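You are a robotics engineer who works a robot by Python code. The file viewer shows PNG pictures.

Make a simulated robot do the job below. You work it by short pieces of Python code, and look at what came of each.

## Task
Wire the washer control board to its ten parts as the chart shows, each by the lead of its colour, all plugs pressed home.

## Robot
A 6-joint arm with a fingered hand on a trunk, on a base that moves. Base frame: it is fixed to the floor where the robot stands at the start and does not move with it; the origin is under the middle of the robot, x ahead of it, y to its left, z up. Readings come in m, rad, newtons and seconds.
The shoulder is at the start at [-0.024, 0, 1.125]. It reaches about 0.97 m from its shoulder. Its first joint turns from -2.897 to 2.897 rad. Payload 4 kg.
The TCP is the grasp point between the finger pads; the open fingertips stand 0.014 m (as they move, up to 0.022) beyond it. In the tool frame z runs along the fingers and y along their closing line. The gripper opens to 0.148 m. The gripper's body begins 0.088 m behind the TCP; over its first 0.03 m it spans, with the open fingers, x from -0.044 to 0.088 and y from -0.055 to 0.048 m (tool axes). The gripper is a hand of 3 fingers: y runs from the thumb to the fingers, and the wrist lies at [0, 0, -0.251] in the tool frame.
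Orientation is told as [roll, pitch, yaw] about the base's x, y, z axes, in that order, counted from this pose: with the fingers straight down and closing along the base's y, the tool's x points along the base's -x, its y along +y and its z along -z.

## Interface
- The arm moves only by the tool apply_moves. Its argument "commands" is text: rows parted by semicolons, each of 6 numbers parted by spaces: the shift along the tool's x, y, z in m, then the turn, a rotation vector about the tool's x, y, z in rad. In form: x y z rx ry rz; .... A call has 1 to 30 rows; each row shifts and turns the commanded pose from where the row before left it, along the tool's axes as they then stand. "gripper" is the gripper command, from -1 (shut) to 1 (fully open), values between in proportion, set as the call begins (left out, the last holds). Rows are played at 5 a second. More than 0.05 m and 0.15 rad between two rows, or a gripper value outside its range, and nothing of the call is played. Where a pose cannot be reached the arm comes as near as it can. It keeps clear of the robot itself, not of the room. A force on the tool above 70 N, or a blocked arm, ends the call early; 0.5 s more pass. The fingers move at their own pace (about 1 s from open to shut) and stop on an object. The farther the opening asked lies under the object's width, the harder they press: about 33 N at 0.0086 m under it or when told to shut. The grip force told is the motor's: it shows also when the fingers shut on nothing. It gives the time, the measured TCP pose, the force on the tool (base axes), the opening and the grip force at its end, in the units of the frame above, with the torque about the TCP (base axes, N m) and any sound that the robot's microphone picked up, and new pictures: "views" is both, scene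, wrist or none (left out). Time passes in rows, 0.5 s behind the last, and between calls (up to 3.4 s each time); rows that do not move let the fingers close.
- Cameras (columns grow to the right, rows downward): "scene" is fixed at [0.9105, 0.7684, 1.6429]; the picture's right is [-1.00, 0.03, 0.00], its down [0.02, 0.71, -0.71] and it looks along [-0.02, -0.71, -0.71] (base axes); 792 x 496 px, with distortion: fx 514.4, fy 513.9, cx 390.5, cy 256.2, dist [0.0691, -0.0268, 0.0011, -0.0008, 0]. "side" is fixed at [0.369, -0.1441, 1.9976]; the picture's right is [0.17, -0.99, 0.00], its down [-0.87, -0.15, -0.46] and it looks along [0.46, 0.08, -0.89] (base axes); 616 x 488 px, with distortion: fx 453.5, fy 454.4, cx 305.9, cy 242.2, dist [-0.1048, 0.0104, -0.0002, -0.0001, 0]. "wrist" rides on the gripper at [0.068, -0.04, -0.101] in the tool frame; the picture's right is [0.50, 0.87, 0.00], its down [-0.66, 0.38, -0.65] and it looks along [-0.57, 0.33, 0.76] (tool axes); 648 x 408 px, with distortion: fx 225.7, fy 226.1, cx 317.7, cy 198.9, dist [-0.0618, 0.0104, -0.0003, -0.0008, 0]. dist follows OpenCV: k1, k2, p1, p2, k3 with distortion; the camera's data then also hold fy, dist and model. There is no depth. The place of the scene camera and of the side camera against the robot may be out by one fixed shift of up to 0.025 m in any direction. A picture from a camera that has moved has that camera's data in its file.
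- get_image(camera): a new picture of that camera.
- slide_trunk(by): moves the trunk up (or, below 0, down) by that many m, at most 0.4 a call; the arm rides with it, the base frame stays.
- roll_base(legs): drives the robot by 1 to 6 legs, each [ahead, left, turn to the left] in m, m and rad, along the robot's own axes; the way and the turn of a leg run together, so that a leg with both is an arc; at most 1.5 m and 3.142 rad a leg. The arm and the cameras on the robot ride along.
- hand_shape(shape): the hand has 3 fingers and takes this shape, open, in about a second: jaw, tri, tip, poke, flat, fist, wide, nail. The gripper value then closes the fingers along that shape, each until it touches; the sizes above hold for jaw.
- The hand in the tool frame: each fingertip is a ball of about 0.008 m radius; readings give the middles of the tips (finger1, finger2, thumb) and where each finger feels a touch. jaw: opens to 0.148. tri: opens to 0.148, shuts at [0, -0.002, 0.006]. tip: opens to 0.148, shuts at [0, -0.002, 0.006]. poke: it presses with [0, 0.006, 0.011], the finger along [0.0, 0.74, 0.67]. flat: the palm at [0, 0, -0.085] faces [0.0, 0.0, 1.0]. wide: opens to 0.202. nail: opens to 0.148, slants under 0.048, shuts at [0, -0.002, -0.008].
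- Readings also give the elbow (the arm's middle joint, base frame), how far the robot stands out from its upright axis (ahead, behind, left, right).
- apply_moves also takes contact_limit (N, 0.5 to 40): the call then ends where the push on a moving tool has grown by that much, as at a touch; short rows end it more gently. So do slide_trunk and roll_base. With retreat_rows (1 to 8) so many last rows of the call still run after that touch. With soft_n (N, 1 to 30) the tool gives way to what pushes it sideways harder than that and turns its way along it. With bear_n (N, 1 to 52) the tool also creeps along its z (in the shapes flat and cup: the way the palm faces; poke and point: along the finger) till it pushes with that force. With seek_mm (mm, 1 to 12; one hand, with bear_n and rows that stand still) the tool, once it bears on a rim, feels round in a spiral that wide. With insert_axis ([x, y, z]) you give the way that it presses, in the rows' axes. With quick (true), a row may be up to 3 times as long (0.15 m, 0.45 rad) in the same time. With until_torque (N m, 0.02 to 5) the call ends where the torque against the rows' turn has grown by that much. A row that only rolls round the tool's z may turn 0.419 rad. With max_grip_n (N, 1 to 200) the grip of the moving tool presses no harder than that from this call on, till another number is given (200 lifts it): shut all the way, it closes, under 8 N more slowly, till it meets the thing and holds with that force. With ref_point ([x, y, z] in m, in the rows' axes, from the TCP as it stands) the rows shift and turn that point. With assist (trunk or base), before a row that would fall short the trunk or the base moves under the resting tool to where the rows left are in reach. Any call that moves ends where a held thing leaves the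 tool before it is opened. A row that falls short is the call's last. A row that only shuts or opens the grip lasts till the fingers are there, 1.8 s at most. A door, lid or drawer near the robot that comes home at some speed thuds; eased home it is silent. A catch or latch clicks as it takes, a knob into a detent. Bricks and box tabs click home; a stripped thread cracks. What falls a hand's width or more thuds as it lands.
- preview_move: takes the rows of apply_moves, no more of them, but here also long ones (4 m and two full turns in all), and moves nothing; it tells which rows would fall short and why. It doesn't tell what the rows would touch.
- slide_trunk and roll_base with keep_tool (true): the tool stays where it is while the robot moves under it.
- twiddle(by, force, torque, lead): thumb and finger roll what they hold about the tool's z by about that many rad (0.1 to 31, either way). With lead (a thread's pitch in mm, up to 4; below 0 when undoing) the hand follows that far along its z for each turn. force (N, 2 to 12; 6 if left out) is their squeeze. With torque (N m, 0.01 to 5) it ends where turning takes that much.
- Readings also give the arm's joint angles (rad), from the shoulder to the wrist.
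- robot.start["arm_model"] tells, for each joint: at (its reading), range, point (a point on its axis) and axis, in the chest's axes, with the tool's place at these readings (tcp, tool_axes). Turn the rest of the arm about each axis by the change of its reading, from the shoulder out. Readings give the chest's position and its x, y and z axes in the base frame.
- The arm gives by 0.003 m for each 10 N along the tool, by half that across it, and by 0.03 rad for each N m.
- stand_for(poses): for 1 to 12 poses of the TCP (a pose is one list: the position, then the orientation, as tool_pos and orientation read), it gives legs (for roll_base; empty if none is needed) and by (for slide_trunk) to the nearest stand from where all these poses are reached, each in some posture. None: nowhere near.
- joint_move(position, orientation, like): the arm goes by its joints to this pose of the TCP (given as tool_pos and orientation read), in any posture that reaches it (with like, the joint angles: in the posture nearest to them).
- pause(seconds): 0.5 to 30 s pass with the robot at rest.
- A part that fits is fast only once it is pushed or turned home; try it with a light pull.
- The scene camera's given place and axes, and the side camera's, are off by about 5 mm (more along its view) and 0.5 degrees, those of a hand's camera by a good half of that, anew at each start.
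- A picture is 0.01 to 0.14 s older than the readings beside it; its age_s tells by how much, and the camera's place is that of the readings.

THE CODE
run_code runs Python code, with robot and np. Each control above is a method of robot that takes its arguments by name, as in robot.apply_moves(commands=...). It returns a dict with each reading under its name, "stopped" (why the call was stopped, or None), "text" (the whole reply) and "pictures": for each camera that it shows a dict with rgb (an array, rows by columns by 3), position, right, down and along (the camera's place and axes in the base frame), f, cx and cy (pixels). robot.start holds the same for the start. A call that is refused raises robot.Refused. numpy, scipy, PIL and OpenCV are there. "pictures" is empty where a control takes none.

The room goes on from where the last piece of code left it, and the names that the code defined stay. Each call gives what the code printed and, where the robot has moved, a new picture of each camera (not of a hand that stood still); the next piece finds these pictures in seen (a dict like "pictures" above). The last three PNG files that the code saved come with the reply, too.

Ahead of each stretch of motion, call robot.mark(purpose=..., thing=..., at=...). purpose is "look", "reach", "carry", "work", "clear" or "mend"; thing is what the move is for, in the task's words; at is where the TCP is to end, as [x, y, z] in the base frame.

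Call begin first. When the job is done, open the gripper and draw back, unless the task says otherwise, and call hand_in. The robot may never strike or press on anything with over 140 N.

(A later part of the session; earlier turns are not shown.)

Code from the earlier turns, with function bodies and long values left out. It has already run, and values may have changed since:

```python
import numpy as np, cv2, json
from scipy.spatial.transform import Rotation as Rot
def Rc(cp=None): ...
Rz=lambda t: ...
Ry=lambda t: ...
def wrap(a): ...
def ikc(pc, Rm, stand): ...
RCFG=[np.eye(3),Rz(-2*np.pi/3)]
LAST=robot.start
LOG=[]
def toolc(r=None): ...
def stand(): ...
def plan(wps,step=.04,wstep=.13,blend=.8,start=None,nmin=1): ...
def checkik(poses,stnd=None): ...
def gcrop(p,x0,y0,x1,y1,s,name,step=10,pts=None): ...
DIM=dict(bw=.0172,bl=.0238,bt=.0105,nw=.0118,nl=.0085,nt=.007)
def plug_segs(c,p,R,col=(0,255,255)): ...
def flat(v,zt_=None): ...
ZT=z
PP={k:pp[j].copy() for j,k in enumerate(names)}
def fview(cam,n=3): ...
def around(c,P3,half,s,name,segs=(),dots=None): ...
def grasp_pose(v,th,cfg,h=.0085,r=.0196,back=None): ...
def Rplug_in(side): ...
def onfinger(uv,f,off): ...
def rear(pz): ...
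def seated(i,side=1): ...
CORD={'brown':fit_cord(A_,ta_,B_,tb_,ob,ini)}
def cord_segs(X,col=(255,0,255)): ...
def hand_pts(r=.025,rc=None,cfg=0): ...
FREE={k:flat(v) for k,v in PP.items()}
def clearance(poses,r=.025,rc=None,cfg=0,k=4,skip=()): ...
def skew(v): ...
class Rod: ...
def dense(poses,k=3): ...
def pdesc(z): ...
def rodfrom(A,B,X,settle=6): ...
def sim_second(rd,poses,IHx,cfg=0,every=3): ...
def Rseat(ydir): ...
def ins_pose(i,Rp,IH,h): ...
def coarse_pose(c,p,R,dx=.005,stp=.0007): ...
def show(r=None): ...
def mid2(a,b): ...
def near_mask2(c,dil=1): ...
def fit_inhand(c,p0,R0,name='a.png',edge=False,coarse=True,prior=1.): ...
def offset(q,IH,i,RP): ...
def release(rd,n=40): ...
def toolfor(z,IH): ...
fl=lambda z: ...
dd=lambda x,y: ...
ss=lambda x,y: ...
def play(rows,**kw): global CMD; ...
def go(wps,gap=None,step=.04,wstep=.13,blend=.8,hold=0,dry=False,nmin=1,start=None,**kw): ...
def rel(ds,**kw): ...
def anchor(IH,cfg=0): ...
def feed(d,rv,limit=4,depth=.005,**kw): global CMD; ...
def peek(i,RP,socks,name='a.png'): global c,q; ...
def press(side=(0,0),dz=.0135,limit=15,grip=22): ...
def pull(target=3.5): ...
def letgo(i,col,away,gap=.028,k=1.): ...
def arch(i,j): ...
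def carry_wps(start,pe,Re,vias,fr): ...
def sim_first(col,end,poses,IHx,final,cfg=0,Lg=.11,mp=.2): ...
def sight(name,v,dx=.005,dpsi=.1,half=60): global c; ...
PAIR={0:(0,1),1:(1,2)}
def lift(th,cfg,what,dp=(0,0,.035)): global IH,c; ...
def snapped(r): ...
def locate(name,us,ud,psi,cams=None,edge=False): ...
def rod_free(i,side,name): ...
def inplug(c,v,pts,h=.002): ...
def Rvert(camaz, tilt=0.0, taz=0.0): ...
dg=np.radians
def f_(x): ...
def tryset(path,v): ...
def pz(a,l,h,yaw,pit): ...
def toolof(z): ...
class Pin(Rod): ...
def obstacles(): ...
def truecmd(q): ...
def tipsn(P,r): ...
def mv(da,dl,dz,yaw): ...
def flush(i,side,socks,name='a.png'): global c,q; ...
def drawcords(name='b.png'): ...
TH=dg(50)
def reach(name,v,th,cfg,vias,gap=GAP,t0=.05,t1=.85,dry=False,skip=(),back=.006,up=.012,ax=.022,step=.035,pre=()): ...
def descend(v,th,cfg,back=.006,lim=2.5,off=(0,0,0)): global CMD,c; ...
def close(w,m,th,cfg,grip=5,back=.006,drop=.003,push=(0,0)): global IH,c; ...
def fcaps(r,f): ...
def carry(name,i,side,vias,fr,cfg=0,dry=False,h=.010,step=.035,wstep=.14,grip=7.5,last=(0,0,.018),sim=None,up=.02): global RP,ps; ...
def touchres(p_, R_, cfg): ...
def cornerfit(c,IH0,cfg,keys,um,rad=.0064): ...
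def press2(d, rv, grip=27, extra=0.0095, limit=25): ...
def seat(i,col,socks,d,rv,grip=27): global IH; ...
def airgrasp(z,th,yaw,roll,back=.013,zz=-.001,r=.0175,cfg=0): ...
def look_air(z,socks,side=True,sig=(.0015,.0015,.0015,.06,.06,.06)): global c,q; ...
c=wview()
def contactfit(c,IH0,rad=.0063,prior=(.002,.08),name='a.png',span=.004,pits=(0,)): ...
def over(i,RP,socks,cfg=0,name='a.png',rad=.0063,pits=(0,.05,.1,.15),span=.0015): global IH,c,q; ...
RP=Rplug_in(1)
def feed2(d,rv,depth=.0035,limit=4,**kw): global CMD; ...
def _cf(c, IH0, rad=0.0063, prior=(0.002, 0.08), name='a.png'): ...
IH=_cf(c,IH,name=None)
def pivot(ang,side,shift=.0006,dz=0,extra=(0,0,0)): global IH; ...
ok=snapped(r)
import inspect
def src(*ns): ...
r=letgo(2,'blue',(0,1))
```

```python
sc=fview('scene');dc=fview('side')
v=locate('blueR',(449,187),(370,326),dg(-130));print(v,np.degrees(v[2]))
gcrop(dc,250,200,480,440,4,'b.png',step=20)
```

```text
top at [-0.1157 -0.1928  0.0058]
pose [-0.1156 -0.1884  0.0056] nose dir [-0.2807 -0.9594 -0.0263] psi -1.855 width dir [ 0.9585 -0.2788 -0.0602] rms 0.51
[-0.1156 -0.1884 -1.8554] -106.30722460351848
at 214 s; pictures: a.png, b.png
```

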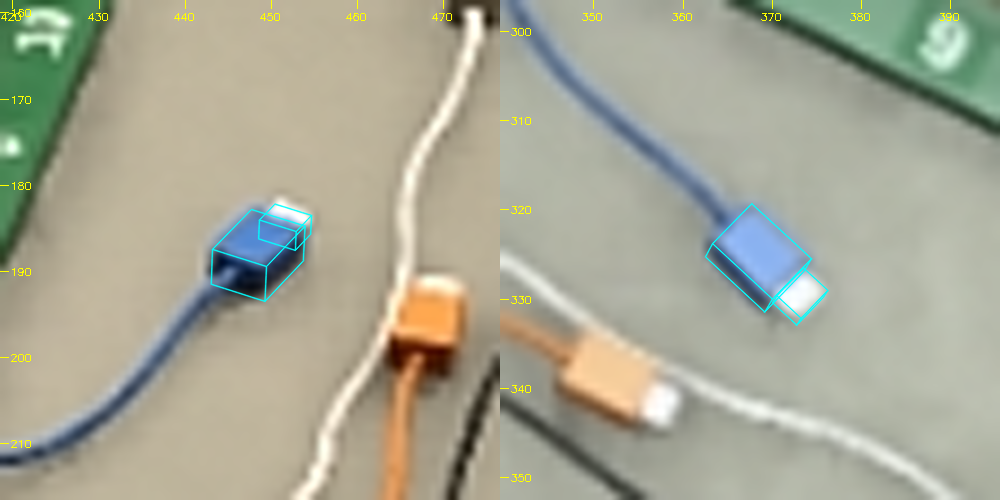

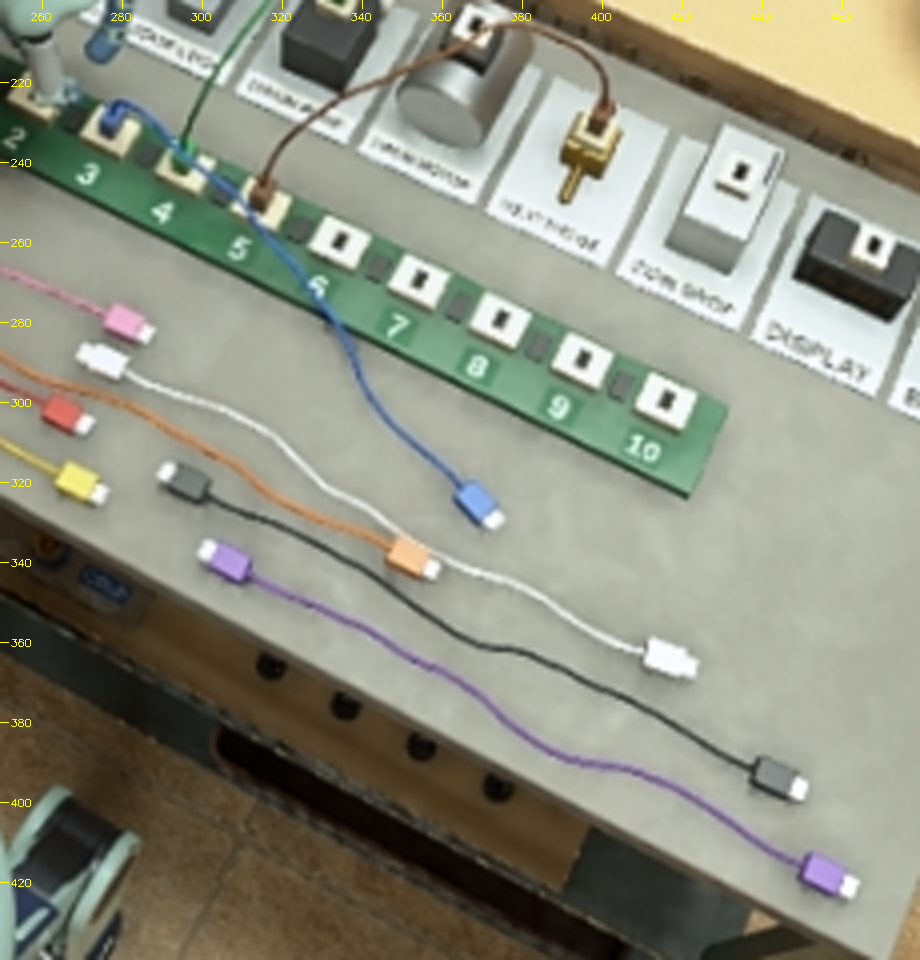

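```python
def tipgeo(r,cfg):
    tp=np.array(r['fingertips']);a,b=PAIR[cfg];k=3-a-b;m=(tp[a]+tp[b])/2;v=RCFG[cfg]@(tp[k]-m)
    return np.linalg.norm(tp[a]-tp[b])/2*1e3,v*1e3,(RCFG[cfg]@m)*1e3
for n,r in enumerate(LOG):
    if r['grip_force']>1:
        tp=np.array(r['fingertips']);rr=np.hypot(tp[:,0],tp[:,1]);cfg=0 if rr.argmin()==2 else 1
        hw,v,m=tipgeo(r,cfg);p,R=toolc(r);F=Rc().T@np.array(r.get('mean force',r['wrist_force']))
        print(n,'t%.1f'%r['time_s'],'cfg',cfg,'grip %.1f'%r['grip_force'],'hw %.1f'%hw,'c-m',np.round(v,1),'m',np.round(m,1),'F',np.round(F,1),'tilt %.0f'%np.degrees(np.arccos(-R[2,2])),'z %.4f'%p[2],r.get('heard',''))
```

```text
6 t16.8 cfg 0 grip 14.4 hw 13.9 c-m [-0.4 -6.4 -2.5] m [0.4 5.4 5.4] F [ 0.1  0.1 -0.2] tilt 55 z 0.8811 
7 t19.0 cfg 0 grip 15.2 hw 14.0 c-m [-0.3 -7.  -2.3] m [0.3 5.8 5.2] F [ 0.1 -0.6  0. ] tilt 55 z 0.9321 
8 t23.6 cfg 0 grip 15.3 hw 14.0 c-m [-0.3 -7.  -2.3] m [0.3 5.8 5.2] F [ 0.5 -0.5 -0.1] tilt 33 z 0.9175 
9 t26.3 cfg 0 grip 15.5 hw 13.8 c-m [-0.  -7.8 -2. ] m [0.  6.8 4.9] F [-0.1  0.4  0.3] tilt 31 z 0.9103 
10 t28.8 cfg 0 grip 24.0 hw 14.1 c-m [ 0.5 -6.3 -1.8] m [-0.2  6.5  4.2] F [-0.6  0.9 12.7] tilt 31 z 0.9013 snap
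11 t30.5 cfg 0 grip 24.2 hw 14.1 c-m [-0.5 -6.4 -1.4] m [-0.2  6.5  4.2] F [-0.3 -0.9  1. ] tilt 31 z 0.9031 
12 t31.5 cfg 0 grip 24.1 hw 14.1 c-m [ 0.4 -7.9 -1.5] m [-0.2  5.9  4.6] F [-0.6 -1.2 -4.5] tilt 31 z 0.9037 
17 t43.7 cfg 0 grip 14.3 hw 12.7 c-m [ -0.8 -13.4  -1. ] m [0.8 6.2 6.7] F [-0.  -0.1  1.6] tilt 45 z 0.8848 
18 t45.2 cfg 0 grip 15.2 hw 12.0 c-m [-0.7 -4.  -3.8] m [0.7 3.2 5.5] F [0.4 0.4 0.6] tilt 45 z 0.9238 
19 t47.9 cfg 0 grip 15.1 hw 9.4 c-m [ 0.9  0.1 -3.4] m [-0.4  1.   4.4] F [-0.1  0.6  0.2] tilt 11 z 1.0213 
20 t51.4 cfg 0 grip 5.8 hw 7.0 c-m [ 0.9 -5.1 -1.6] m [-1.5  3.5  7. ] F [-0.1  0.3 -0.3] tilt 33 z 0.8937 
23 t56.7 cfg 0 grip 10.1 hw 11.8 c-m [  0.8 -14.6  -2. ] m [0.1 4.8 5.5] F [ 0.3  0.7 -0.3] tilt 28 z 0.8806 
24 t58.1 cfg 0 grip 10.0 hw 11.8 c-m [  0.8 -14.6  -2. ] m [0.1 4.8 5.5] F [ 0.4 -0.2 -0.4] tilt 27 z 0.8794 
27 t61.8 cfg 0 grip 12.1 hw 11.7 c-m [ -0.8 -10.6  -1.7] m [0.5 4.9 5.7] F [-0.2  0.2  0.1] tilt 52 z 0.8825 
28 t63.1 cfg 0 grip 12.3 hw 12.5 c-m [-0.1 -9.9 -1.4] m [-0.2  4.2  5.4] F [-0.7 -0.1 -0.7] tilt 52 z 0.9189 
29 t68.6 cfg 0 grip 11.6 hw 11.8 c-m [ 0.3 -8.2 -2.9] m [-0.9  3.4  5.7] F [ 0.2 -0.2 -0.2] tilt 34 z 0.9430 
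30 t70.8 cfg 0 grip 11.8 hw 11.6 c-m [ 0.7 -7.2 -2.7] m [-0.7  3.3  6.5] F [-0.4 -0.9  1.8] tilt 33 z 0.9299 
31 t73.2 cfg 0 grip 22.0 hw 11.0 c-m [ 0.4 -4.3 -3.5] m [-0.2  2.6  5.2] F [-2.2 -1.3  2.3] tilt 33 z 0.9267 
32 t75.8 cfg 0 grip 23.8 hw 11.3 c-m [-0.1 -1.2 -4.7] m [0.1 1.8 4.8] F [-5.6  0.2 20.4] tilt 33 z 0.9192 snap
33 t78.1 cfg 0 grip 24.7 hw 10.0 c-m [-0.2  2.  -4.2] m [ 0.2 -1.4  4.3] F [-2.2 -0.6 -1.6] tilt 33 z 0.9215 
38 t89.9 cfg 0 grip 12.9 hw 14.1 c-m [-0.6 -7.  -0.9] m [1.1 6.8 5.1] F [ 0.3  0.2 -0.2] tilt 52 z 0.9144 
39 t93.2 cfg 0 grip 13.7 hw 14.1 c-m [-0.6 -5.6 -3. ] m [1.1 6.8 5.1] F [-0.2 -0.1 -0.4] tilt 28 z 0.9260 
40 t95.3 cfg 0 grip 13.1 hw 13.9 c-m [-0.1 -6.2 -2.8] m [0.6 7.4 4.9] F [0.8 0.8 1.6] tilt 31 z 0.9098 
41 t97.8 cfg 0 grip 19.7 hw 13.4 c-m [-0.6  3.6 -5.2] m [1.2 3.4 4.3] F [-3.5  5.9 15.1] tilt 31 z 0.8985 snap
44 t103.0 cfg 0 grip 22.1 hw 13.1 c-m [-0.3 -7.2 -3.4] m [0.4 3.  4.1] F [-0.3 -0.5  0.3] tilt 31 z 0.9047 
45 t104.3 cfg 0 grip 22.1 hw 13.3 c-m [-0.5 -7.8 -3.4] m [0.6 3.6 4.2] F [ 0.1 -2.1 -5.3] tilt 31 z 0.9051 
49 t116.1 cfg 0 grip 8.5 hw 15.1 c-m [ -0.4 -11.6  -0.3] m [0.2 7.2 5.2] F [0.8 0.3 2.8] tilt 52 z 0.8802 
50 t117.3 cfg 0 grip 7.9 hw 14.3 c-m [-1.3 -7.4 -2.6] m [0.7 6.6 5.8] F [-0.1  0.1 -0.1] tilt 52 z 0.9151 
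51 t122.8 cfg 0 grip 8.1 hw 14.5 c-m [-0.4 -6.4 -2.2] m [0.6 6.4 5.2] F [ 0.1 -0.2 -0.4] tilt 33 z 0.9606 
52 t125.1 cfg 0 grip 8.1 hw 14.5 c-m [-0.4 -6.9 -1.9] m [0.6 6.9 4.9] F [ 0.2 -0.   0.4] tilt 28 z 0.9472 
53 t126.5 cfg 1 grip 19.9 hw 9.7 c-m [-11.1  -3.6   5. ] m [ 5.9 -0.6 -2.8] F [0.5 0.1 0.7] tilt 28 z 0.9411 
59 t138.2 cfg 0 grip 14.1 hw 14.8 c-m [ -2.2 -13.8  -2.1] m [2.6 5.1 4.9] F [-2.3  3.5  3.4] tilt 65 z 0.9286 
64 t147.1 cfg 0 grip 5.1 hw 14.7 c-m [ -1.8 -15.    0.5] m [1.  7.2 5. ] F [0.  0.5 1.7] tilt 70 z 0.9254 
65 t149.7 cfg 0 grip 7.0 hw 14.9 c-m [ -0.  -14.2  -0.3] m [0.8 7.7 4.7] F [1.3 0.  0. ] tilt 6 z 0.9701 
66 t151.9 cfg 0 grip 6.9 hw 14.4 c-m [ -1.6 -13.6   0. ] m [1.4 7.7 5.1] F [-0.2 -0.1 -0.3] tilt 30 z 0.9535 
67 t154.1 cfg 0 grip 6.9 hw 13.9 c-m [ -1.  -14.4   0.1] m [1.  7.8 4.9] F [ 0.5 -1.3  0.2] tilt 28 z 0.9445 
68 t155.7 cfg 0 grip 7.0 hw 15.1 c-m [  0.1 -10.8  -0.1] m [0.2 6.8 5. ] F [0.4 0.3 1.5] tilt 21 z 0.9437 
69 t158.3 cfg 0 grip 23.6 hw 13.7 c-m [-1.5 -6.8 -2.8] m [1.7 6.2 4.2] F [-2.8  0.3 20.2] tilt 19 z 0.9362 snap
70 t160.3 cfg 0 grip 24.0 hw 13.8 c-m [-1.6 -5.3 -2.2] m [1.4 4.2 4. ] F [-1.8 -1.8 -4. ] tilt 18 z 0.9373 
73 t165.6 cfg 0 grip 23.4 hw 14.2 c-m [-0.5 -8.  -2.8] m [0.6 6.  4.8] F [-3.2 -4.3 13.2] tilt 19 z 0.9392 
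78 t176.7 cfg 1 grip 4.8 hw 16.0 c-m [ -1.  -14.8   0.1] m [0.9 9.  5. ] F [-0.6  0.3  3.5] tilt 50 z 0.8792 
79 t180.2 cfg 1 grip 5.5 hw 14.9 c-m [ -0.9 -13.5  -0.9] m [0.5 8.7 5.2] F [ 0.6 -0.1  0.2] tilt 40 z 0.9200 
80 t182.1 cfg 1 grip 6.9 hw 14.9 c-m [ -1.8 -11.7  -1.5] m [0.5 8.7 5.2] F [-0.8  1.1  0.1] tilt 34 z 0.9096 
81 t183.2 cfg 1 grip 7.1 hw 14.9 c-m [ -2.1 -12.1  -1.4] m [0.5 8.7 5.2] F [-0.1  2.6  5.5] tilt 34 z 0.9076 
82 t184.9 cfg 0 grip 22.7 hw 17.1 c-m [ 8.  -0.2 10.8] m [ -8.   -3.5 -12.9] F [-2.5  2.9  5. ] tilt 35 z 0.8937 
91 t201.1 cfg 1 grip 6.5 hw 15.2 c-m [ -0.9 -17.3  -1.2] m [0.1 8.1 6.2] F [-0.3  0.2  0.4] tilt 28 z 0.9106 
92 t203.4 cfg 1 grip 5.1 hw 14.5 c-m [ -0.8 -15.9  -1.7] m [0.8 7.7 6.4] F [-0.4 -0.4  0.1] tilt 24 z 0.9254 
93 t205.3 cfg 1 grip 8.0 hw 14.5 c-m [  0.3 -14.8  -0.7] m [-0.1  7.6  5.1] F [0.7 0.4 6.1] tilt 24 z 0.9173 
94 t207.0 cfg 1 grip 8.0 hw 14.1 c-m [ -0.1 -13.6  -2.3] m [0.2 7.3 5.7] F [-0.3 -0.4  4.1] tilt 24 z 0.9171 
95 t208.7 cfg 1 grip 7.2 hw 14.1 c-m [  0.2 -14.   -1.4] m [-0.6  7.9  5.2] F [ 0.5 -1.8  1.5] tilt 9 z 0.9181 
96 t209.6 cfg 1 grip 26.2 hw 13.4 c-m [ -0.  -10.1  -2.9] m [0.1 7.8 5.1] F [ 0.3 -1.5  0. ] tilt 9 z 0.9180 
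97 t210.8 cfg 1 grip 25.8 hw 13.1 c-m [ 0.  -8.4 -2.8] m [0.8 7.1 3.4] F [-2.   4.3 15.7] tilt 9 z 0.9079 snap
98 t212.8 cfg 1 grip 25.9 hw 13.6 c-m [-0.4 -6.5 -4.2] m [0.6 6.4 4.6] F [-1.3  1.1 -5.5] tilt 8 z 0.9091
at 214 s; pictures: none, as the robot has not moved
```

```python
for n,r in enumerate(LOG):
    tp=np.array(r['fingertips']);rr=np.hypot(tp[:,0],tp[:,1])
    if n<26 or n>76: print(n,'t%.1f'%r['time_s'],'gap',r['finger_gap'],'grip',r['grip_force'],'r',np.round(rr*1e3,1),'z',np.round(tp[:,2]*1e3,1),[None if t is None else 1 for t in (r.get('touch') or [])])
print(LOG[6]['text'])
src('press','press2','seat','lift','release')
```

```text
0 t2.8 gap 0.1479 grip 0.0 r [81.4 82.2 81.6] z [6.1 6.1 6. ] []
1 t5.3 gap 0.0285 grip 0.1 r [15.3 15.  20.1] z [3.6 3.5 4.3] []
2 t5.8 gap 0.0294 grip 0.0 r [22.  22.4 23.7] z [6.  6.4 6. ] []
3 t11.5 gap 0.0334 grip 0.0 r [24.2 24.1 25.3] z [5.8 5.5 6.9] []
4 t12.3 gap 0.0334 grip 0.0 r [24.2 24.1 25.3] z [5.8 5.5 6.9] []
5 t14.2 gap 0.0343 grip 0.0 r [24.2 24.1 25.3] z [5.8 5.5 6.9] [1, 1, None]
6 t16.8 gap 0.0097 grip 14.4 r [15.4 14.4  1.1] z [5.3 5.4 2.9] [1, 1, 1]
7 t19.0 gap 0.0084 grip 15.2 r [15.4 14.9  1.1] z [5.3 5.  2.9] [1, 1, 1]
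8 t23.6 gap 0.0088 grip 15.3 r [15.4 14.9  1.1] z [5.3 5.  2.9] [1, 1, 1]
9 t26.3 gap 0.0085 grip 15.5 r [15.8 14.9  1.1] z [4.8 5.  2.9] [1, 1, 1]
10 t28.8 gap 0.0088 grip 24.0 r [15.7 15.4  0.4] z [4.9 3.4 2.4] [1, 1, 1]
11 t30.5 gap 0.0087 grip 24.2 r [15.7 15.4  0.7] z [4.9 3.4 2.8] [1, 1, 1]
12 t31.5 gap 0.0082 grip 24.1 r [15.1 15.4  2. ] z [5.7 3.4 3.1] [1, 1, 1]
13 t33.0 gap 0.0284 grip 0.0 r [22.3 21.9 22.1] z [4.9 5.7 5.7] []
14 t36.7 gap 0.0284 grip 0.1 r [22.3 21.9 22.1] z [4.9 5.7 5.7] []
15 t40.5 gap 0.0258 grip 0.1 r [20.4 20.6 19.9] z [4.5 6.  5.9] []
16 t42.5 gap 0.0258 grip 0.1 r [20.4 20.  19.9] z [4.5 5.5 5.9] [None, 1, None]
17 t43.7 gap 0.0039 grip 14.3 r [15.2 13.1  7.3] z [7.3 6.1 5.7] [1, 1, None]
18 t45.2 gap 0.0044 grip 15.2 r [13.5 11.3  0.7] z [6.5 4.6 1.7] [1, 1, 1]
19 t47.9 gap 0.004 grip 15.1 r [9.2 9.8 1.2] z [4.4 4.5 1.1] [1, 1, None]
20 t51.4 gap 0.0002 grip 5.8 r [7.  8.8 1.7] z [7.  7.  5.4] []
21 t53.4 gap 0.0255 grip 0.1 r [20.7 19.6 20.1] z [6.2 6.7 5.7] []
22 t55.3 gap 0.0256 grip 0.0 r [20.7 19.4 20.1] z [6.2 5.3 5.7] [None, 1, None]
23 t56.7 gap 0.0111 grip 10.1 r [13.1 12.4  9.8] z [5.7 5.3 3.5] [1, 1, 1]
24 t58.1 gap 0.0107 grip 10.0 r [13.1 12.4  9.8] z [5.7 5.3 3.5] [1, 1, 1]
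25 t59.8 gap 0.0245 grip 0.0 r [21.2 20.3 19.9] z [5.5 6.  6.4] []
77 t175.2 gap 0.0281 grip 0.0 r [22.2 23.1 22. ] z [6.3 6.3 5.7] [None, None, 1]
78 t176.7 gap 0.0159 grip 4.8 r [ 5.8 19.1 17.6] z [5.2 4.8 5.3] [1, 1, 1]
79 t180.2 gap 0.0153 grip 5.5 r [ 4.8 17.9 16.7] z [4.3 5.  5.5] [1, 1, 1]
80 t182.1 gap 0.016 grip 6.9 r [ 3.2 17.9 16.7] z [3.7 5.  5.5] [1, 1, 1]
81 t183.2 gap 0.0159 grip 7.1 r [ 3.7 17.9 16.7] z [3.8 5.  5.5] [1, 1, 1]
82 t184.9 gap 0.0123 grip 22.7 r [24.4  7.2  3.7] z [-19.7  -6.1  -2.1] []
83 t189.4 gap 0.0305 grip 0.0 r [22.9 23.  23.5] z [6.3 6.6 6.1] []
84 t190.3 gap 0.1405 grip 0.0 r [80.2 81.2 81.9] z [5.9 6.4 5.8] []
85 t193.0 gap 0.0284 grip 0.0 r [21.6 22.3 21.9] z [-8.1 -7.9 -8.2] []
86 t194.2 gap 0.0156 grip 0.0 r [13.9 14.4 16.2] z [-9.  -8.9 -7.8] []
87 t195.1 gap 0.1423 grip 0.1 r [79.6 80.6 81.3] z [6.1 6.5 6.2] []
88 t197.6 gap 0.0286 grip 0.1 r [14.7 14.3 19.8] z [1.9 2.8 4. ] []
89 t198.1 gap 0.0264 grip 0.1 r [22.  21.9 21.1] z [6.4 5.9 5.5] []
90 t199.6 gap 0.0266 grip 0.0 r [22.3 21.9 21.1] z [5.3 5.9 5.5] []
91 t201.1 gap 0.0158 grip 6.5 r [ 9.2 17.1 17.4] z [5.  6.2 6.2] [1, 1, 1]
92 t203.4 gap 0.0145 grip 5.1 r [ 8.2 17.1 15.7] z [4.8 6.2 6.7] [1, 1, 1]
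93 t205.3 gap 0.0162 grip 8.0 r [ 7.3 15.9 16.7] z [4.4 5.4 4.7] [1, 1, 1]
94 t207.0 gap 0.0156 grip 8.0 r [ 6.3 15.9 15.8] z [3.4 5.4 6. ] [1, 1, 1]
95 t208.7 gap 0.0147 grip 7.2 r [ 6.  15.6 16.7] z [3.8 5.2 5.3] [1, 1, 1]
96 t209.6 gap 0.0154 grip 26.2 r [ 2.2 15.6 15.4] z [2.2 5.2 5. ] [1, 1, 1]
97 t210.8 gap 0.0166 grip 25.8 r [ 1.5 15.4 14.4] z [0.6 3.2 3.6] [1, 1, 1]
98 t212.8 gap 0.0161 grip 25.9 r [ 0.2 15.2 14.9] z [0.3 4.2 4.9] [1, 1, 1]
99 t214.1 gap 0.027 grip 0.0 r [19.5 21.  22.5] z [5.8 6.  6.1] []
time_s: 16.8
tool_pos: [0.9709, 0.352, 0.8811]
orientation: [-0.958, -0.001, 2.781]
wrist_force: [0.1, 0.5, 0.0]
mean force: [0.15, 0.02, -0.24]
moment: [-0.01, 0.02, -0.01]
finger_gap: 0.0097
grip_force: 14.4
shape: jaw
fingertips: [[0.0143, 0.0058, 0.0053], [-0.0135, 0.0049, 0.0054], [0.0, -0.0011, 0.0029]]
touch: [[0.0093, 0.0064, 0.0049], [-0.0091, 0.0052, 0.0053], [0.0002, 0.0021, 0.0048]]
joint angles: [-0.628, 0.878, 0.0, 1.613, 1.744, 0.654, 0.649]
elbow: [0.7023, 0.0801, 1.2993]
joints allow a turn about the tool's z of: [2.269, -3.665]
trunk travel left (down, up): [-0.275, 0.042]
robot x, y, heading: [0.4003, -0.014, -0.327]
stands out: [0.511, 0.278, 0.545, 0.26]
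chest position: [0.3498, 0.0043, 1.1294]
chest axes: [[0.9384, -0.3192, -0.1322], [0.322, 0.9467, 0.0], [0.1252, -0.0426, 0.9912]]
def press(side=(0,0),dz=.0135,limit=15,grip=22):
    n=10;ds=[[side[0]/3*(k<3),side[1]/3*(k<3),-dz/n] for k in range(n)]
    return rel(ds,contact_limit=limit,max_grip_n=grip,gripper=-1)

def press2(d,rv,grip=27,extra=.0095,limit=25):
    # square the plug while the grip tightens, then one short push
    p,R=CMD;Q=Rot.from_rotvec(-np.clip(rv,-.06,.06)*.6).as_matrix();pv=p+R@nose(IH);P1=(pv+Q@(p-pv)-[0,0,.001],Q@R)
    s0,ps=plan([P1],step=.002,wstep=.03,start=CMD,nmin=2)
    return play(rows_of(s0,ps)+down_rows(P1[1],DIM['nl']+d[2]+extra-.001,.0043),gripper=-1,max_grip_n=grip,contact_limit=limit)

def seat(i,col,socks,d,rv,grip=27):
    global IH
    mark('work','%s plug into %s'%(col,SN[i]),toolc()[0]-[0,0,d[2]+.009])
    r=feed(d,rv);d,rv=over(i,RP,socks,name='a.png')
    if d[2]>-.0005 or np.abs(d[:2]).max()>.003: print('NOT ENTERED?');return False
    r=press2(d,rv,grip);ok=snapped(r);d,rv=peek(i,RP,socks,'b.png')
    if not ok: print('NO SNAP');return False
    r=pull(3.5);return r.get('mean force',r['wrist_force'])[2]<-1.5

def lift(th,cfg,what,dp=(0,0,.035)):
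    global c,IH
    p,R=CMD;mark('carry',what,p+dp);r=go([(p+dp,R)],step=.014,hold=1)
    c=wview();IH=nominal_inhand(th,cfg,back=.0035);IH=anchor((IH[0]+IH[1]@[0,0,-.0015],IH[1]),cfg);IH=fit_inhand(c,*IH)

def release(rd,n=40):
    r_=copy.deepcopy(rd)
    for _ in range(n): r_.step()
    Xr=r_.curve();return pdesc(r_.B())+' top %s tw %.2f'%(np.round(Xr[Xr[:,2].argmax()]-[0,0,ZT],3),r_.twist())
at 214 s; pictures: none, as the robot has not moved
```

```python
import linecache,re
fn=letgo.__code__.co_filename;print(fn)
pat=re.sub(r'\d+',r'\\d+',re.escape(fn))
ks=[k for k in linecache.cache if re.fullmatch(pat,k)];print(len(ks))
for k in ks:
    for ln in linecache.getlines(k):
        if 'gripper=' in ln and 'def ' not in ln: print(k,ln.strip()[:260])
```

```text
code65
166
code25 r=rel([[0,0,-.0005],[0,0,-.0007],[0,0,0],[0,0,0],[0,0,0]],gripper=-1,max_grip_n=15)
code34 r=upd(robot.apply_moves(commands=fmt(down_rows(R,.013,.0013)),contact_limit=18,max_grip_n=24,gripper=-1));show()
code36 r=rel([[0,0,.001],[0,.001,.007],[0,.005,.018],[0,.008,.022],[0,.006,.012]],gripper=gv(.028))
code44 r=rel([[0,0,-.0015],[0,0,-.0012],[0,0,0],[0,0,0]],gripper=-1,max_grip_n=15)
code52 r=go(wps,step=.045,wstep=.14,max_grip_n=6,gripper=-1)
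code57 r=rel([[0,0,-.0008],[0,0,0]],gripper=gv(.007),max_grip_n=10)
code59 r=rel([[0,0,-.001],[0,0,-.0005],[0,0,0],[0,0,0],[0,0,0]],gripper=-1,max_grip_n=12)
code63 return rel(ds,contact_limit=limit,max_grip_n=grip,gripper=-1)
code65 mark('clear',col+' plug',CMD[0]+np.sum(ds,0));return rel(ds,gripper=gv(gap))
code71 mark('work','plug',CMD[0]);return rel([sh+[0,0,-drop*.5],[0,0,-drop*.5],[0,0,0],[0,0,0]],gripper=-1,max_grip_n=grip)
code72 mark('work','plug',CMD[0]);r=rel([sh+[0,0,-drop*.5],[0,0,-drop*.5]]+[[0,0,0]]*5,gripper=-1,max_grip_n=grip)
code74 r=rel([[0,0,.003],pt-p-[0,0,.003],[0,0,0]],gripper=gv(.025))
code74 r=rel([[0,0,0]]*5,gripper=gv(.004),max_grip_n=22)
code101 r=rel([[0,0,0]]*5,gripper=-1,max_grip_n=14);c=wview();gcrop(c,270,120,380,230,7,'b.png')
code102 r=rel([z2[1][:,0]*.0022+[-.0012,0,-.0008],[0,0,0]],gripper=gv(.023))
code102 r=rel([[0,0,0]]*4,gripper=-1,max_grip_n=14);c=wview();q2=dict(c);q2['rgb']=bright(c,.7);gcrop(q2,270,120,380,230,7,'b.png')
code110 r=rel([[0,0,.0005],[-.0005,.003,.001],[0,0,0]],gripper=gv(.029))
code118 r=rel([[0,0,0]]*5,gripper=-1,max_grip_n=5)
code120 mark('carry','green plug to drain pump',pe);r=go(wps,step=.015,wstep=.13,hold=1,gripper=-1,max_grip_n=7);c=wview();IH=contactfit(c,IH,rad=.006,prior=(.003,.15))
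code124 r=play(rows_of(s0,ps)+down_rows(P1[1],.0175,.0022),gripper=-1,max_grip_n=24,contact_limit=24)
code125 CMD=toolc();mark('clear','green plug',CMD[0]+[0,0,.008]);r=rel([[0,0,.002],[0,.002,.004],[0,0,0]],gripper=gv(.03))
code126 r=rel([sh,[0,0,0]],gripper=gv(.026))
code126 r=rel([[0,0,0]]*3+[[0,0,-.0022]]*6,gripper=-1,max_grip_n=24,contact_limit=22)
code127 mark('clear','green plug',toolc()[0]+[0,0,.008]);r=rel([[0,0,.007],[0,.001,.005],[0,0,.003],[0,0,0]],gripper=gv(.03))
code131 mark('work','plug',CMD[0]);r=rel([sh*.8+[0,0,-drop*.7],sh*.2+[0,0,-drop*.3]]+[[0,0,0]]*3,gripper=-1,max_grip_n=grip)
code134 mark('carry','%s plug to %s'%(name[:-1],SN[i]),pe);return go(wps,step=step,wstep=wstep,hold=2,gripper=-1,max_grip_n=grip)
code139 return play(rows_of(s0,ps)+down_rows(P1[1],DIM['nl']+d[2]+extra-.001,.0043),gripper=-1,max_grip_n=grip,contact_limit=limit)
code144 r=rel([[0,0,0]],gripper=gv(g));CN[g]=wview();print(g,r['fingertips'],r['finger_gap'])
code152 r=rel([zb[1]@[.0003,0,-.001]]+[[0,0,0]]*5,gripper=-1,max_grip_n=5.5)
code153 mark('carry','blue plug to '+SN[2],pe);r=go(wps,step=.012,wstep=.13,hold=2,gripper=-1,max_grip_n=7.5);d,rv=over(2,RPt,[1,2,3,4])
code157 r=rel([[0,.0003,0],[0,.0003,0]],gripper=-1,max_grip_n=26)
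at 214 s; pictures: none, as the robot has not moved
```

```python
CFG=0
rb=rod_free(2,1,'blueR');drawcords('b.png');print(np.round(CORD['blue'][::3]-[0,0,ZT],3).tolist())
print(stand())
for vias in([(-.05,.17,.15),(-.10,.05,.15),(-.105,-.08,.10)],[(-.06,.18,.13),(-.11,.08,.14),(-.11,-.06,.11)]):
    ps=reach('blueR',PP['blueR'],TH,0,vias,dry=True)
```

```text
tw0 -0.43
[[0.0, 0.15, 0.048], [-0.008, 0.125, 0.085], [-0.022, 0.08, 0.089], [-0.037, 0.037, 0.074], [-0.051, -0.004, 0.053], [-0.066, -0.045, 0.034], [-0.082, -0.087, 0.018], [-0.098, -0.132, 0.009], [-0.112, -0.177, 0.006]]
[-0.4733  0.0888  0.0033]
15 rows margin 0.54 reach 0.514 jump 0.09
way [((19.1, 14, 0), 'blueR'), ((24.1, 14, 12), 'cord blue'), ((26.2, 14, 0), 'table'), ((27.9, 14, 17), 'board')] 
grasp [((8.9, 0, 20), 'board'), ((9.9, 0, 12), 'cord blue'), ((10.1, 0, 4), 'orangeR')]
15 rows margin 0.52 reach 0.511 jump 0.09
way [((19.1, 14, 0), 'blueR'), ((24.1, 14, 12), 'cord blue'), ((26.2, 14, 0), 'table'), ((27.9, 14, 17), 'board')] 
grasp [((8.9, 0, 20), 'board'), ((9.9, 0, 12), 'cord blue'), ((10.1, 0, 4), 'orangeR')]
at 214 s; pictures: b.png
```

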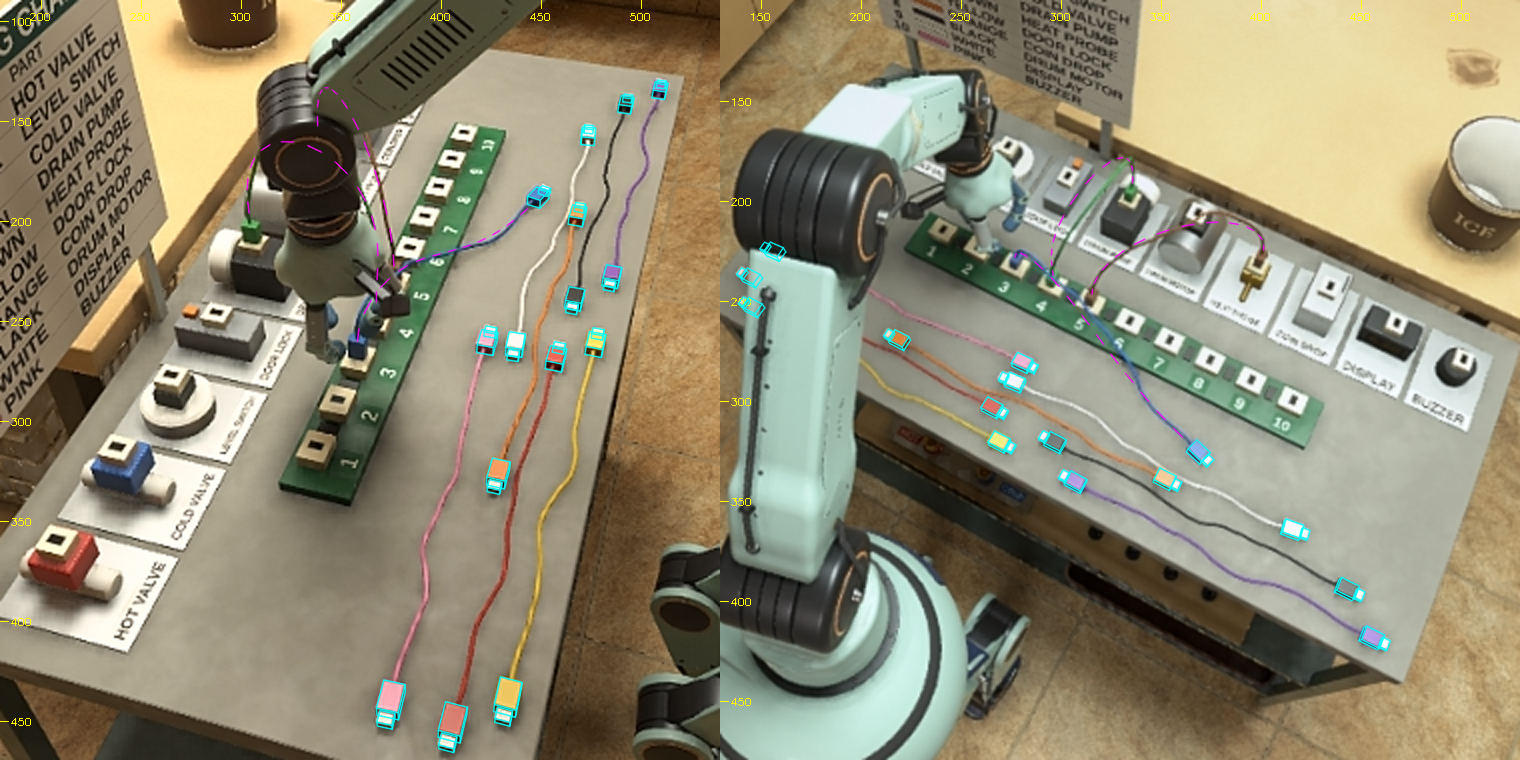

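```python
def ih_nom(v,th,cfg,back=.006):
    pg,Rg=grasp_pose(v,th,cfg,h=.0088,r=.0175,back=back);z=flat(v);return (pg,Rg),(Rg.T@(z[0]-pg),Rg.T@z[1])
def swing(P0,IHx,i,side,vias,fy,fp,yaw=None,h=.010,last=(0,0,.018),up=.02,tilt=0.):
    # the plug yaws (fy) and pitches (fp) on its way; vias are TCP places
    Rp0=P0[1]@IHx[1];psi0=np.arctan2(-Rp0[0,1],Rp0[1,1]);pe,Re=ins_pose(i,Rplug_in(side),IHx,h)
    dpsi=wrap(side*np.pi/2-psi0);dpsi=dpsi if yaw is None else dpsi+2*np.pi*np.round((yaw-dpsi)/(2*np.pi))
    E=Rot.from_matrix((Rz(psi0).T@Rp0)).as_rotvec()
    def Rf(a,b): return Rz(psi0+dpsi*a)@Ry(np.pi/2*b)@Rot.from_rotvec(E*(1-b)).as_matrix()@IHx[1].T
    W=[(P0[0]+[0,0,up],0,0)]+[(np.array([v[0],v[1],ZT+v[2]]),a,b) for v,a,b in zip(vias,fy,fp)]+[(pe+last,1,1),(pe,1,1)];o=[(W[0][0],P0[1])]
    for (p0,a0,b0),(p1,a1,b1) in zip(W,W[1:]):
        o+=[(p0+(p1-p0)*t,Rf(a0+(a1-a0)*t,b0+(b1-b0)*t)) for t in(.5,1.)]
    return o
def trial(rd,P0,IHx,cfg,wps,name,i,side,stnd=None):
    s0,ps=plan(wps,.035,.14,.8,start=P0);save=CORD.pop(name[:-1],None)
    print(len(ps),'rows',checkik(ps,stnd),'\n way',clearance(ps[1:],r=.0165,rc=.008,cfg=cfg,skip=(name,),k=4),'\n home',clearance([ins_pose(i,Rplug_in(side),IHx,-DIM['nl'])],r=.0165,rc=.008,cfg=cfg,skip=(name,),k=3))
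    if save is not None: CORD[name[:-1]]=save
    r2=sim_second(rd,[P0]+ps+[ps[-1]]*4,IHx,cfg);print(np.round(r2.curve()[2::3]-[0,0,ZT],3).tolist());return r2
v=PP['blueR']
P0,I0=ih_nom(v,TH,0);wA=swing(P0,I0,11,-1,[(-.11,-.12,.09),(-.13,.05,.16),(-.11,.22,.17),(.02,.33,.15)],[.1,.4,.7,.9],[.2,.55,.8,.95]);rA=trial(rb,P0,I0,0,wA,'blueR',11,-1)
P1,I1=ih_nom(v,TH,1);print(clearance([P1],r=.022,cfg=1,skip=('blueR','table')),ikc(*P1,stand())[0])
wB=swing(P1,I1,11,1,[(-.13,-.13,.09),(-.18,.05,.14),(-.13,.25,.15),(.02,.35,.14)],[.08,.4,.75,.95],[.3,.7,.9,1.],yaw=-np.pi);rB=trial(rb,P1,I1,1,wB,'blueR',11,1)
```

```text
24 rows margin 0.38 reach 0.659 jump 0.95 
 way [((8.6, 22, 47), 'chart'), ((17.6, 22, 24), 'sock11'), ((26.4, 22, 24), 'part11'), ((39.2, 22, 32), 'sock12')] 
 home [((-1.1, 0, 24), 'sock11'), ((7.0, 0, 24), 'part11'), ((8.6, 0, 47), 'chart')]
hand-cord mm [24 24 18 21 30 33 35 37 37 35 33 28 18  5 -4  6  6  6  6] twist -5.46
[[0.006, 0.16, 0.077], [0.034, 0.192, 0.096], [0.075, 0.217, 0.095], [0.12, 0.231, 0.095], [0.163, 0.246, 0.11], [0.186, 0.276, 0.138], [0.177, 0.319, 0.152], [0.156, 0.348, 0.124]]
[((7.3, 0, 32), 'board'), ((9.4, 0, 24), 'cord blue'), ((10.5, 0, 16), 'orangeR'), ((27.8, 0, 47), 'cord brown')] [array([ 0.1955,  0.6854,  0.    ,  1.9921, -1.2058,  0.9249, -2.5188]), array([ 0.1955,  0.6854,  0.    ,  1.9921,  1.9358, -0.9249,  0.6228])]
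31 rows unreachable 0.754 
 way [((10.0, 29, 47), 'chart'), ((17.6, 29, 0), 'sock11'), ((26.4, 29, 0), 'part11'), ((30.1, 29, 8), 'sock10')] 
 home [((-1.1, 0, 0), 'sock11'), ((7.0, 0, 0), 'part11'), ((10.0, 0, 47), 'chart')]
hand-cord mm [24 30 31 33 33 33 33 34 36 36 35 35 34 33 33 32 32 33 35 37 39 39 39 39] twist -4.22
[[0.004, 0.153, 0.08], [0.025, 0.165, 0.121], [0.056, 0.184, 0.152], [0.089, 0.21, 0.175], [0.119, 0.244, 0.189], [0.141, 0.286, 0.188], [0.152, 0.326, 0.166], [0.153, 0.348, 0.124]]
at 214 s; pictures: none, as the robot has not moved
```

```python
CFG=1
print(np.round(LAST['joint angles'],2))
for vias in([(-.06,.18,.13),(-.13,.08,.15),(-.125,-.06,.12)],[(-.07,.18,.12),(-.15,.08,.13),(-.14,-.06,.11)]):
    ps=reach('blueR',PP['blueR'],TH,1,vias,dry=True,t0=.12,t1=.9)
qq=np.array(LAST['joint angles'])
for p,R in ps:
    s,_=ikc(p,R,stand());qq=min(s,key=lambda v:np.abs(v-qq).sum());print(np.round(p-[0,0,ZT],3),np.round(qq,2),'cam',np.round(p+R@[.075,-.044,-.108]-[0,0,ZT],3))
for sl_ in(.22,.26,.30):
    print(sl_,[np.round(x,2) for x in ikc(*ins_pose(11,Rplug_in(1),I1,.02),(-.473,sl_,0))[0]],ikc(*ins_pose(11,Rplug_in(1),I1,.02),(-.473,sl_,0))[1])
```

```text
[-0.26  0.47  0.    1.74 -0.23  0.86 -0.08]
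26 rows margin 0.39 reach 0.511 jump 0.13
way [((19.1, 25, 12), 'blueR'), ((24.1, 25, 24), 'cord blue'), ((26.2, 25, 24), 'table'), ((27.9, 25, 29), 'board')] 
grasp [((8.9, 0, 32), 'board'), ((9.9, 0, 24), 'cord blue'), ((10.1, 0, 16), 'orangeR')]
26 rows margin 0.39 reach 0.509 jump 0.13
way [((19.1, 25, 12), 'blueR'), ((23.7, 0, 12), 'cord blue'), ((26.2, 25, 24), 'table'), ((27.9, 25, 29), 'board')] 
grasp [((8.9, 0, 32), 'board'), ((9.9, 0, 24), 'cord blue'), ((10.1, 0, 16), 'orangeR')]
[-0.014  0.179  0.097] [-0.26  0.43  0.    1.79 -0.23  0.84 -0.07] cam [-0.088  0.239  0.198]
[-0.044  0.179  0.109] [-0.28  0.35  0.    1.89 -0.24  0.82 -0.05] cam [-0.118  0.24   0.21 ]
[-0.065  0.178  0.118] [-0.3   0.31  0.    1.95 -0.27  0.85 -0.1 ] cam [-0.142  0.234  0.219]
[-0.078  0.169  0.121] [-0.31  0.29  0.    1.98 -0.31  0.87 -0.2 ] cam [-0.158  0.219  0.223]
[-0.09   0.156  0.122] [-0.31  0.27  0.    2.01 -0.34  0.89 -0.31] cam [-0.17   0.198  0.227]
[-0.101  0.142  0.124] [-0.3   0.25  0.    2.04 -0.38  0.9  -0.41] cam [-0.182  0.178  0.231]
[-0.112  0.128  0.125] [-0.29  0.24  0.    2.07 -0.41  0.91 -0.53] cam [-0.191  0.157  0.235]
[-0.123  0.114  0.127] [-0.29  0.22  0.    2.1  -0.45  0.93 -0.63] cam [-0.199  0.137  0.24 ]
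[-0.134  0.1    0.128] [-0.28  0.21  0.    2.13 -0.48  0.94 -0.75] cam [-0.205  0.117  0.246]
[-0.144  0.086  0.129] [-0.27  0.2   0.    2.17 -0.52  0.95 -0.86] cam [-0.209  0.097  0.251]
[-0.149  0.07   0.129] [-0.25  0.2   0.    2.18 -0.55  0.96 -0.99] cam [-0.206  0.077  0.255]
[-0.148  0.053  0.126] [-0.22  0.22  0.    2.18 -0.59  0.97 -1.12] cam [-0.196  0.055  0.256]
[-0.147  0.036  0.124] [-0.19  0.23  0.    2.18 -0.63  0.97 -1.24] cam [-0.185  0.035  0.257]
[-0.146  0.019  0.121] [-0.16  0.25  0.    2.18 -0.67  0.98 -1.37] cam [-0.173  0.016  0.257]
[-0.144  0.002  0.119] [-0.13  0.27  0.    2.17 -0.71  0.98 -1.5 ] cam [-0.16  -0.002  0.256]
[-0.143 -0.016  0.116] [-0.1   0.29  0.    2.17 -0.75  0.98 -1.63] cam [-0.147 -0.019  0.255]
[-0.142 -0.033  0.114] [-0.07  0.31  0.    2.16 -0.79  0.99 -1.75] cam [-0.133 -0.035  0.252]
[-0.141 -0.05   0.111] [-0.04  0.33  0.    2.16 -0.83  0.99 -1.87] cam [-0.119 -0.05   0.248]
[-0.138 -0.066  0.107] [-0.02  0.36  0.    2.15 -0.88  0.99 -2.  ] cam [-0.104 -0.063  0.242]
[-0.134 -0.082  0.102] [ 0.01  0.39  0.    2.13 -0.92  0.99 -2.12] cam [-0.087 -0.074  0.232]
[-0.13  -0.097  0.096] [ 0.04  0.43  0.    2.11 -0.96  0.99 -2.24] cam [-0.071 -0.085  0.221]
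[-0.125 -0.113  0.09 ] [ 0.06  0.46  0.    2.09 -1.    1.   -2.36] cam [-0.056 -0.095  0.209]
[-0.121 -0.128  0.085] [ 0.09  0.49  0.    2.07 -1.04  1.   -2.48] cam [-0.042 -0.104  0.196]
[-0.116 -0.146  0.078] [ 0.12  0.53  0.    2.04 -1.08  1.   -2.6 ] cam [-0.029 -0.115  0.181]
[-0.111 -0.166  0.063] [ 0.16  0.58  0.    2.01 -1.12  0.97 -2.61] cam [-0.022 -0.135  0.165]
[-0.11  -0.169  0.047] [ 0.16  0.62  0.    2.   -1.14  0.96 -2.58] cam [-0.022 -0.137  0.15 ]
0.22 [array([-0.44,  1.22,  0.  ,  0.37, -0.69,  1.74, -0.09]), array([-0.44,  1.22,  0.  ,  0.37,  2.46, -1.74,  3.05])] 0.7216638791886373
0.26 [array([-0.39,  1.08,  0.  ,  0.66, -0.69,  1.6 , -0.03]), array([-0.39,  1.08,  0.  ,  0.66,  2.46, -1.6 ,  3.11])] 0.7056557106158533
0.3 [array([-0.34,  1.  ,  0.  ,  0.81, -0.7 ,  1.5 , -0.03]), array([-0.34,  1.  ,  0.  ,  0.81,  2.45, -1.5 ,  3.12])] 0.691593239790513
at 214 s; pictures: none, as the robot has not moved
```

```python
r=reach('blueR',PP['blueR'],TH,1,[(-.06,.18,.125),(-.13,.08,.14),(-.125,-.06,.115)],t0=.1,t1=.88)
v=sight('blueR',PP['blueR'])
```

```text
26 rows margin 0.38 reach 0.510 jump 0.13
way [((19.1, 25, 12), 'blueR'), ((24.1, 25, 24), 'cord blue'), ((26.2, 25, 24), 'table'), ((27.9, 25, 29), 'board')] 
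grasp [((8.9, 0, 32), 'board'), ((9.9, 0, 24), 'cord blue'), ((10.1, 0, 16), 'orangeR')]
28 rows margin 0.38 reach 0.510 jump 0.13
t 219.8 tcp [-0.1077 -0.1705  0.9088] F [ 0.2  0.1 -0. ] gap 0.027 grip 0.1 |  | 
    off command mm [ 2.1 -1.7  1.8]
flat [-0.1162 -0.1889 -1.9324] moved [-0.0006 -0.0005 -0.077 ]
at 220 s; pictures: scene, wrist, side, a.png
```

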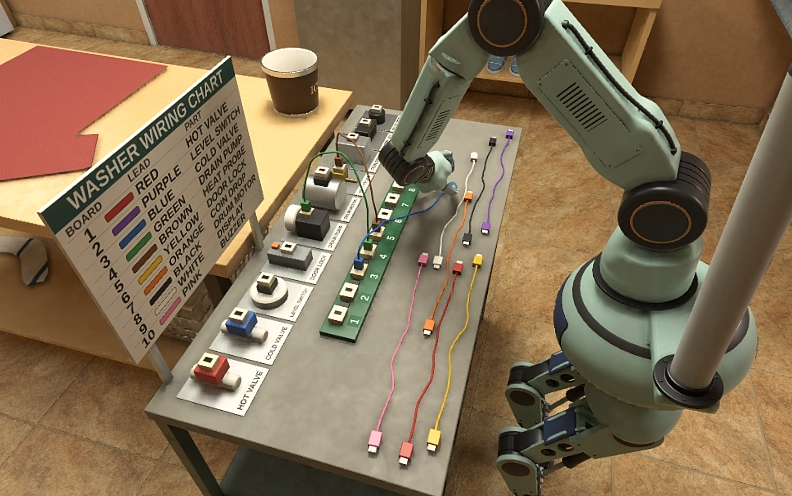

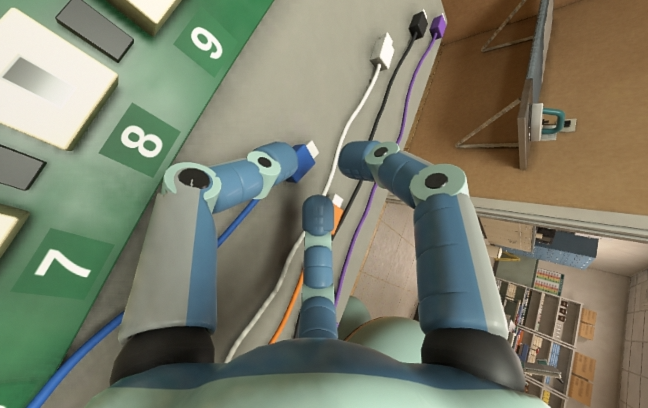

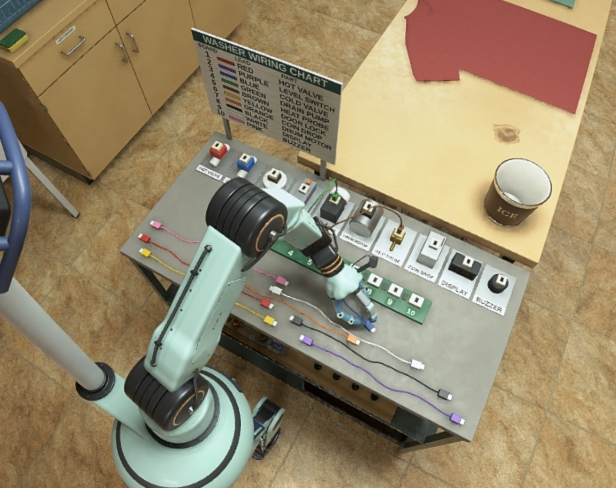

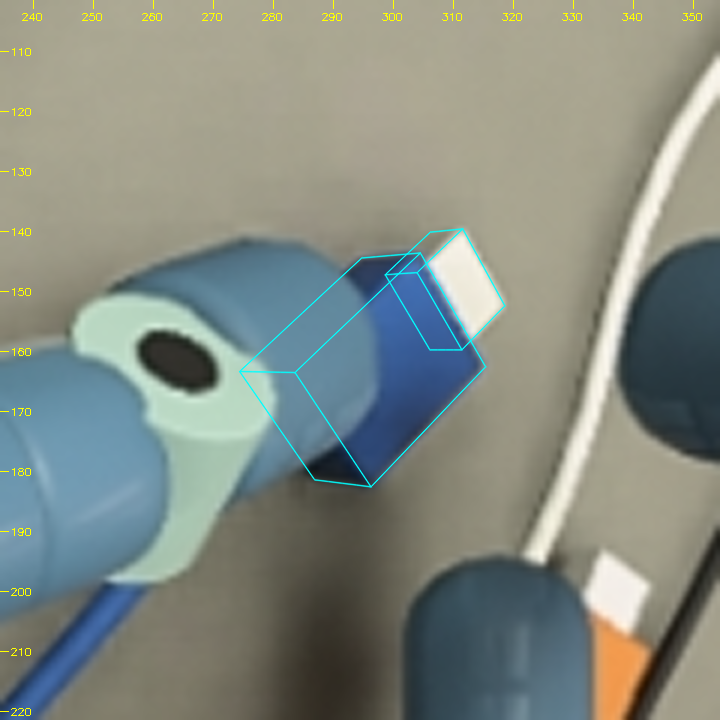

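```python
print(clearance([grasp_pose(v,TH,1,h=.0088,r=.022,back=.006)],r=.022,cfg=1,skip=('blueR','table'),k=3))
w,m=descend(v,TH,1,back=.006);around(c,flat(w)[0],55,6,'a.png',plug_segs(c,*flat(w)));
```

```text
[((7.8, 0, 32), 'board'), ((9.7, 0, 12), 'cord blue'), ((11.9, 0, 16), 'orangeR')]
t 222.7 tcp [-0.1173 -0.1865  0.8811] F [-0.7  0.1  0.4] gap 0.0284 grip 0.0 | stopped in row 11: the force on the tool changed by as much as was ask | 
    tips [[0.0197, 0.0115, 0.0057], [-0.0182, 0.0105, 0.006], [0.0001, -0.0219, 0.0046]] touch [None, None, [-0.0048, -0.0226, 0.0142]]
    off command mm [0. 0. 0.]
tips in the plug frame mm [[-3.8, -21.8, 4.3], [-6.7, 15.4, 4.9]] plug moved [-0.0001  0.0001 -0.0426]
at 223 s; pictures: scene, wrist, side, a.png
```

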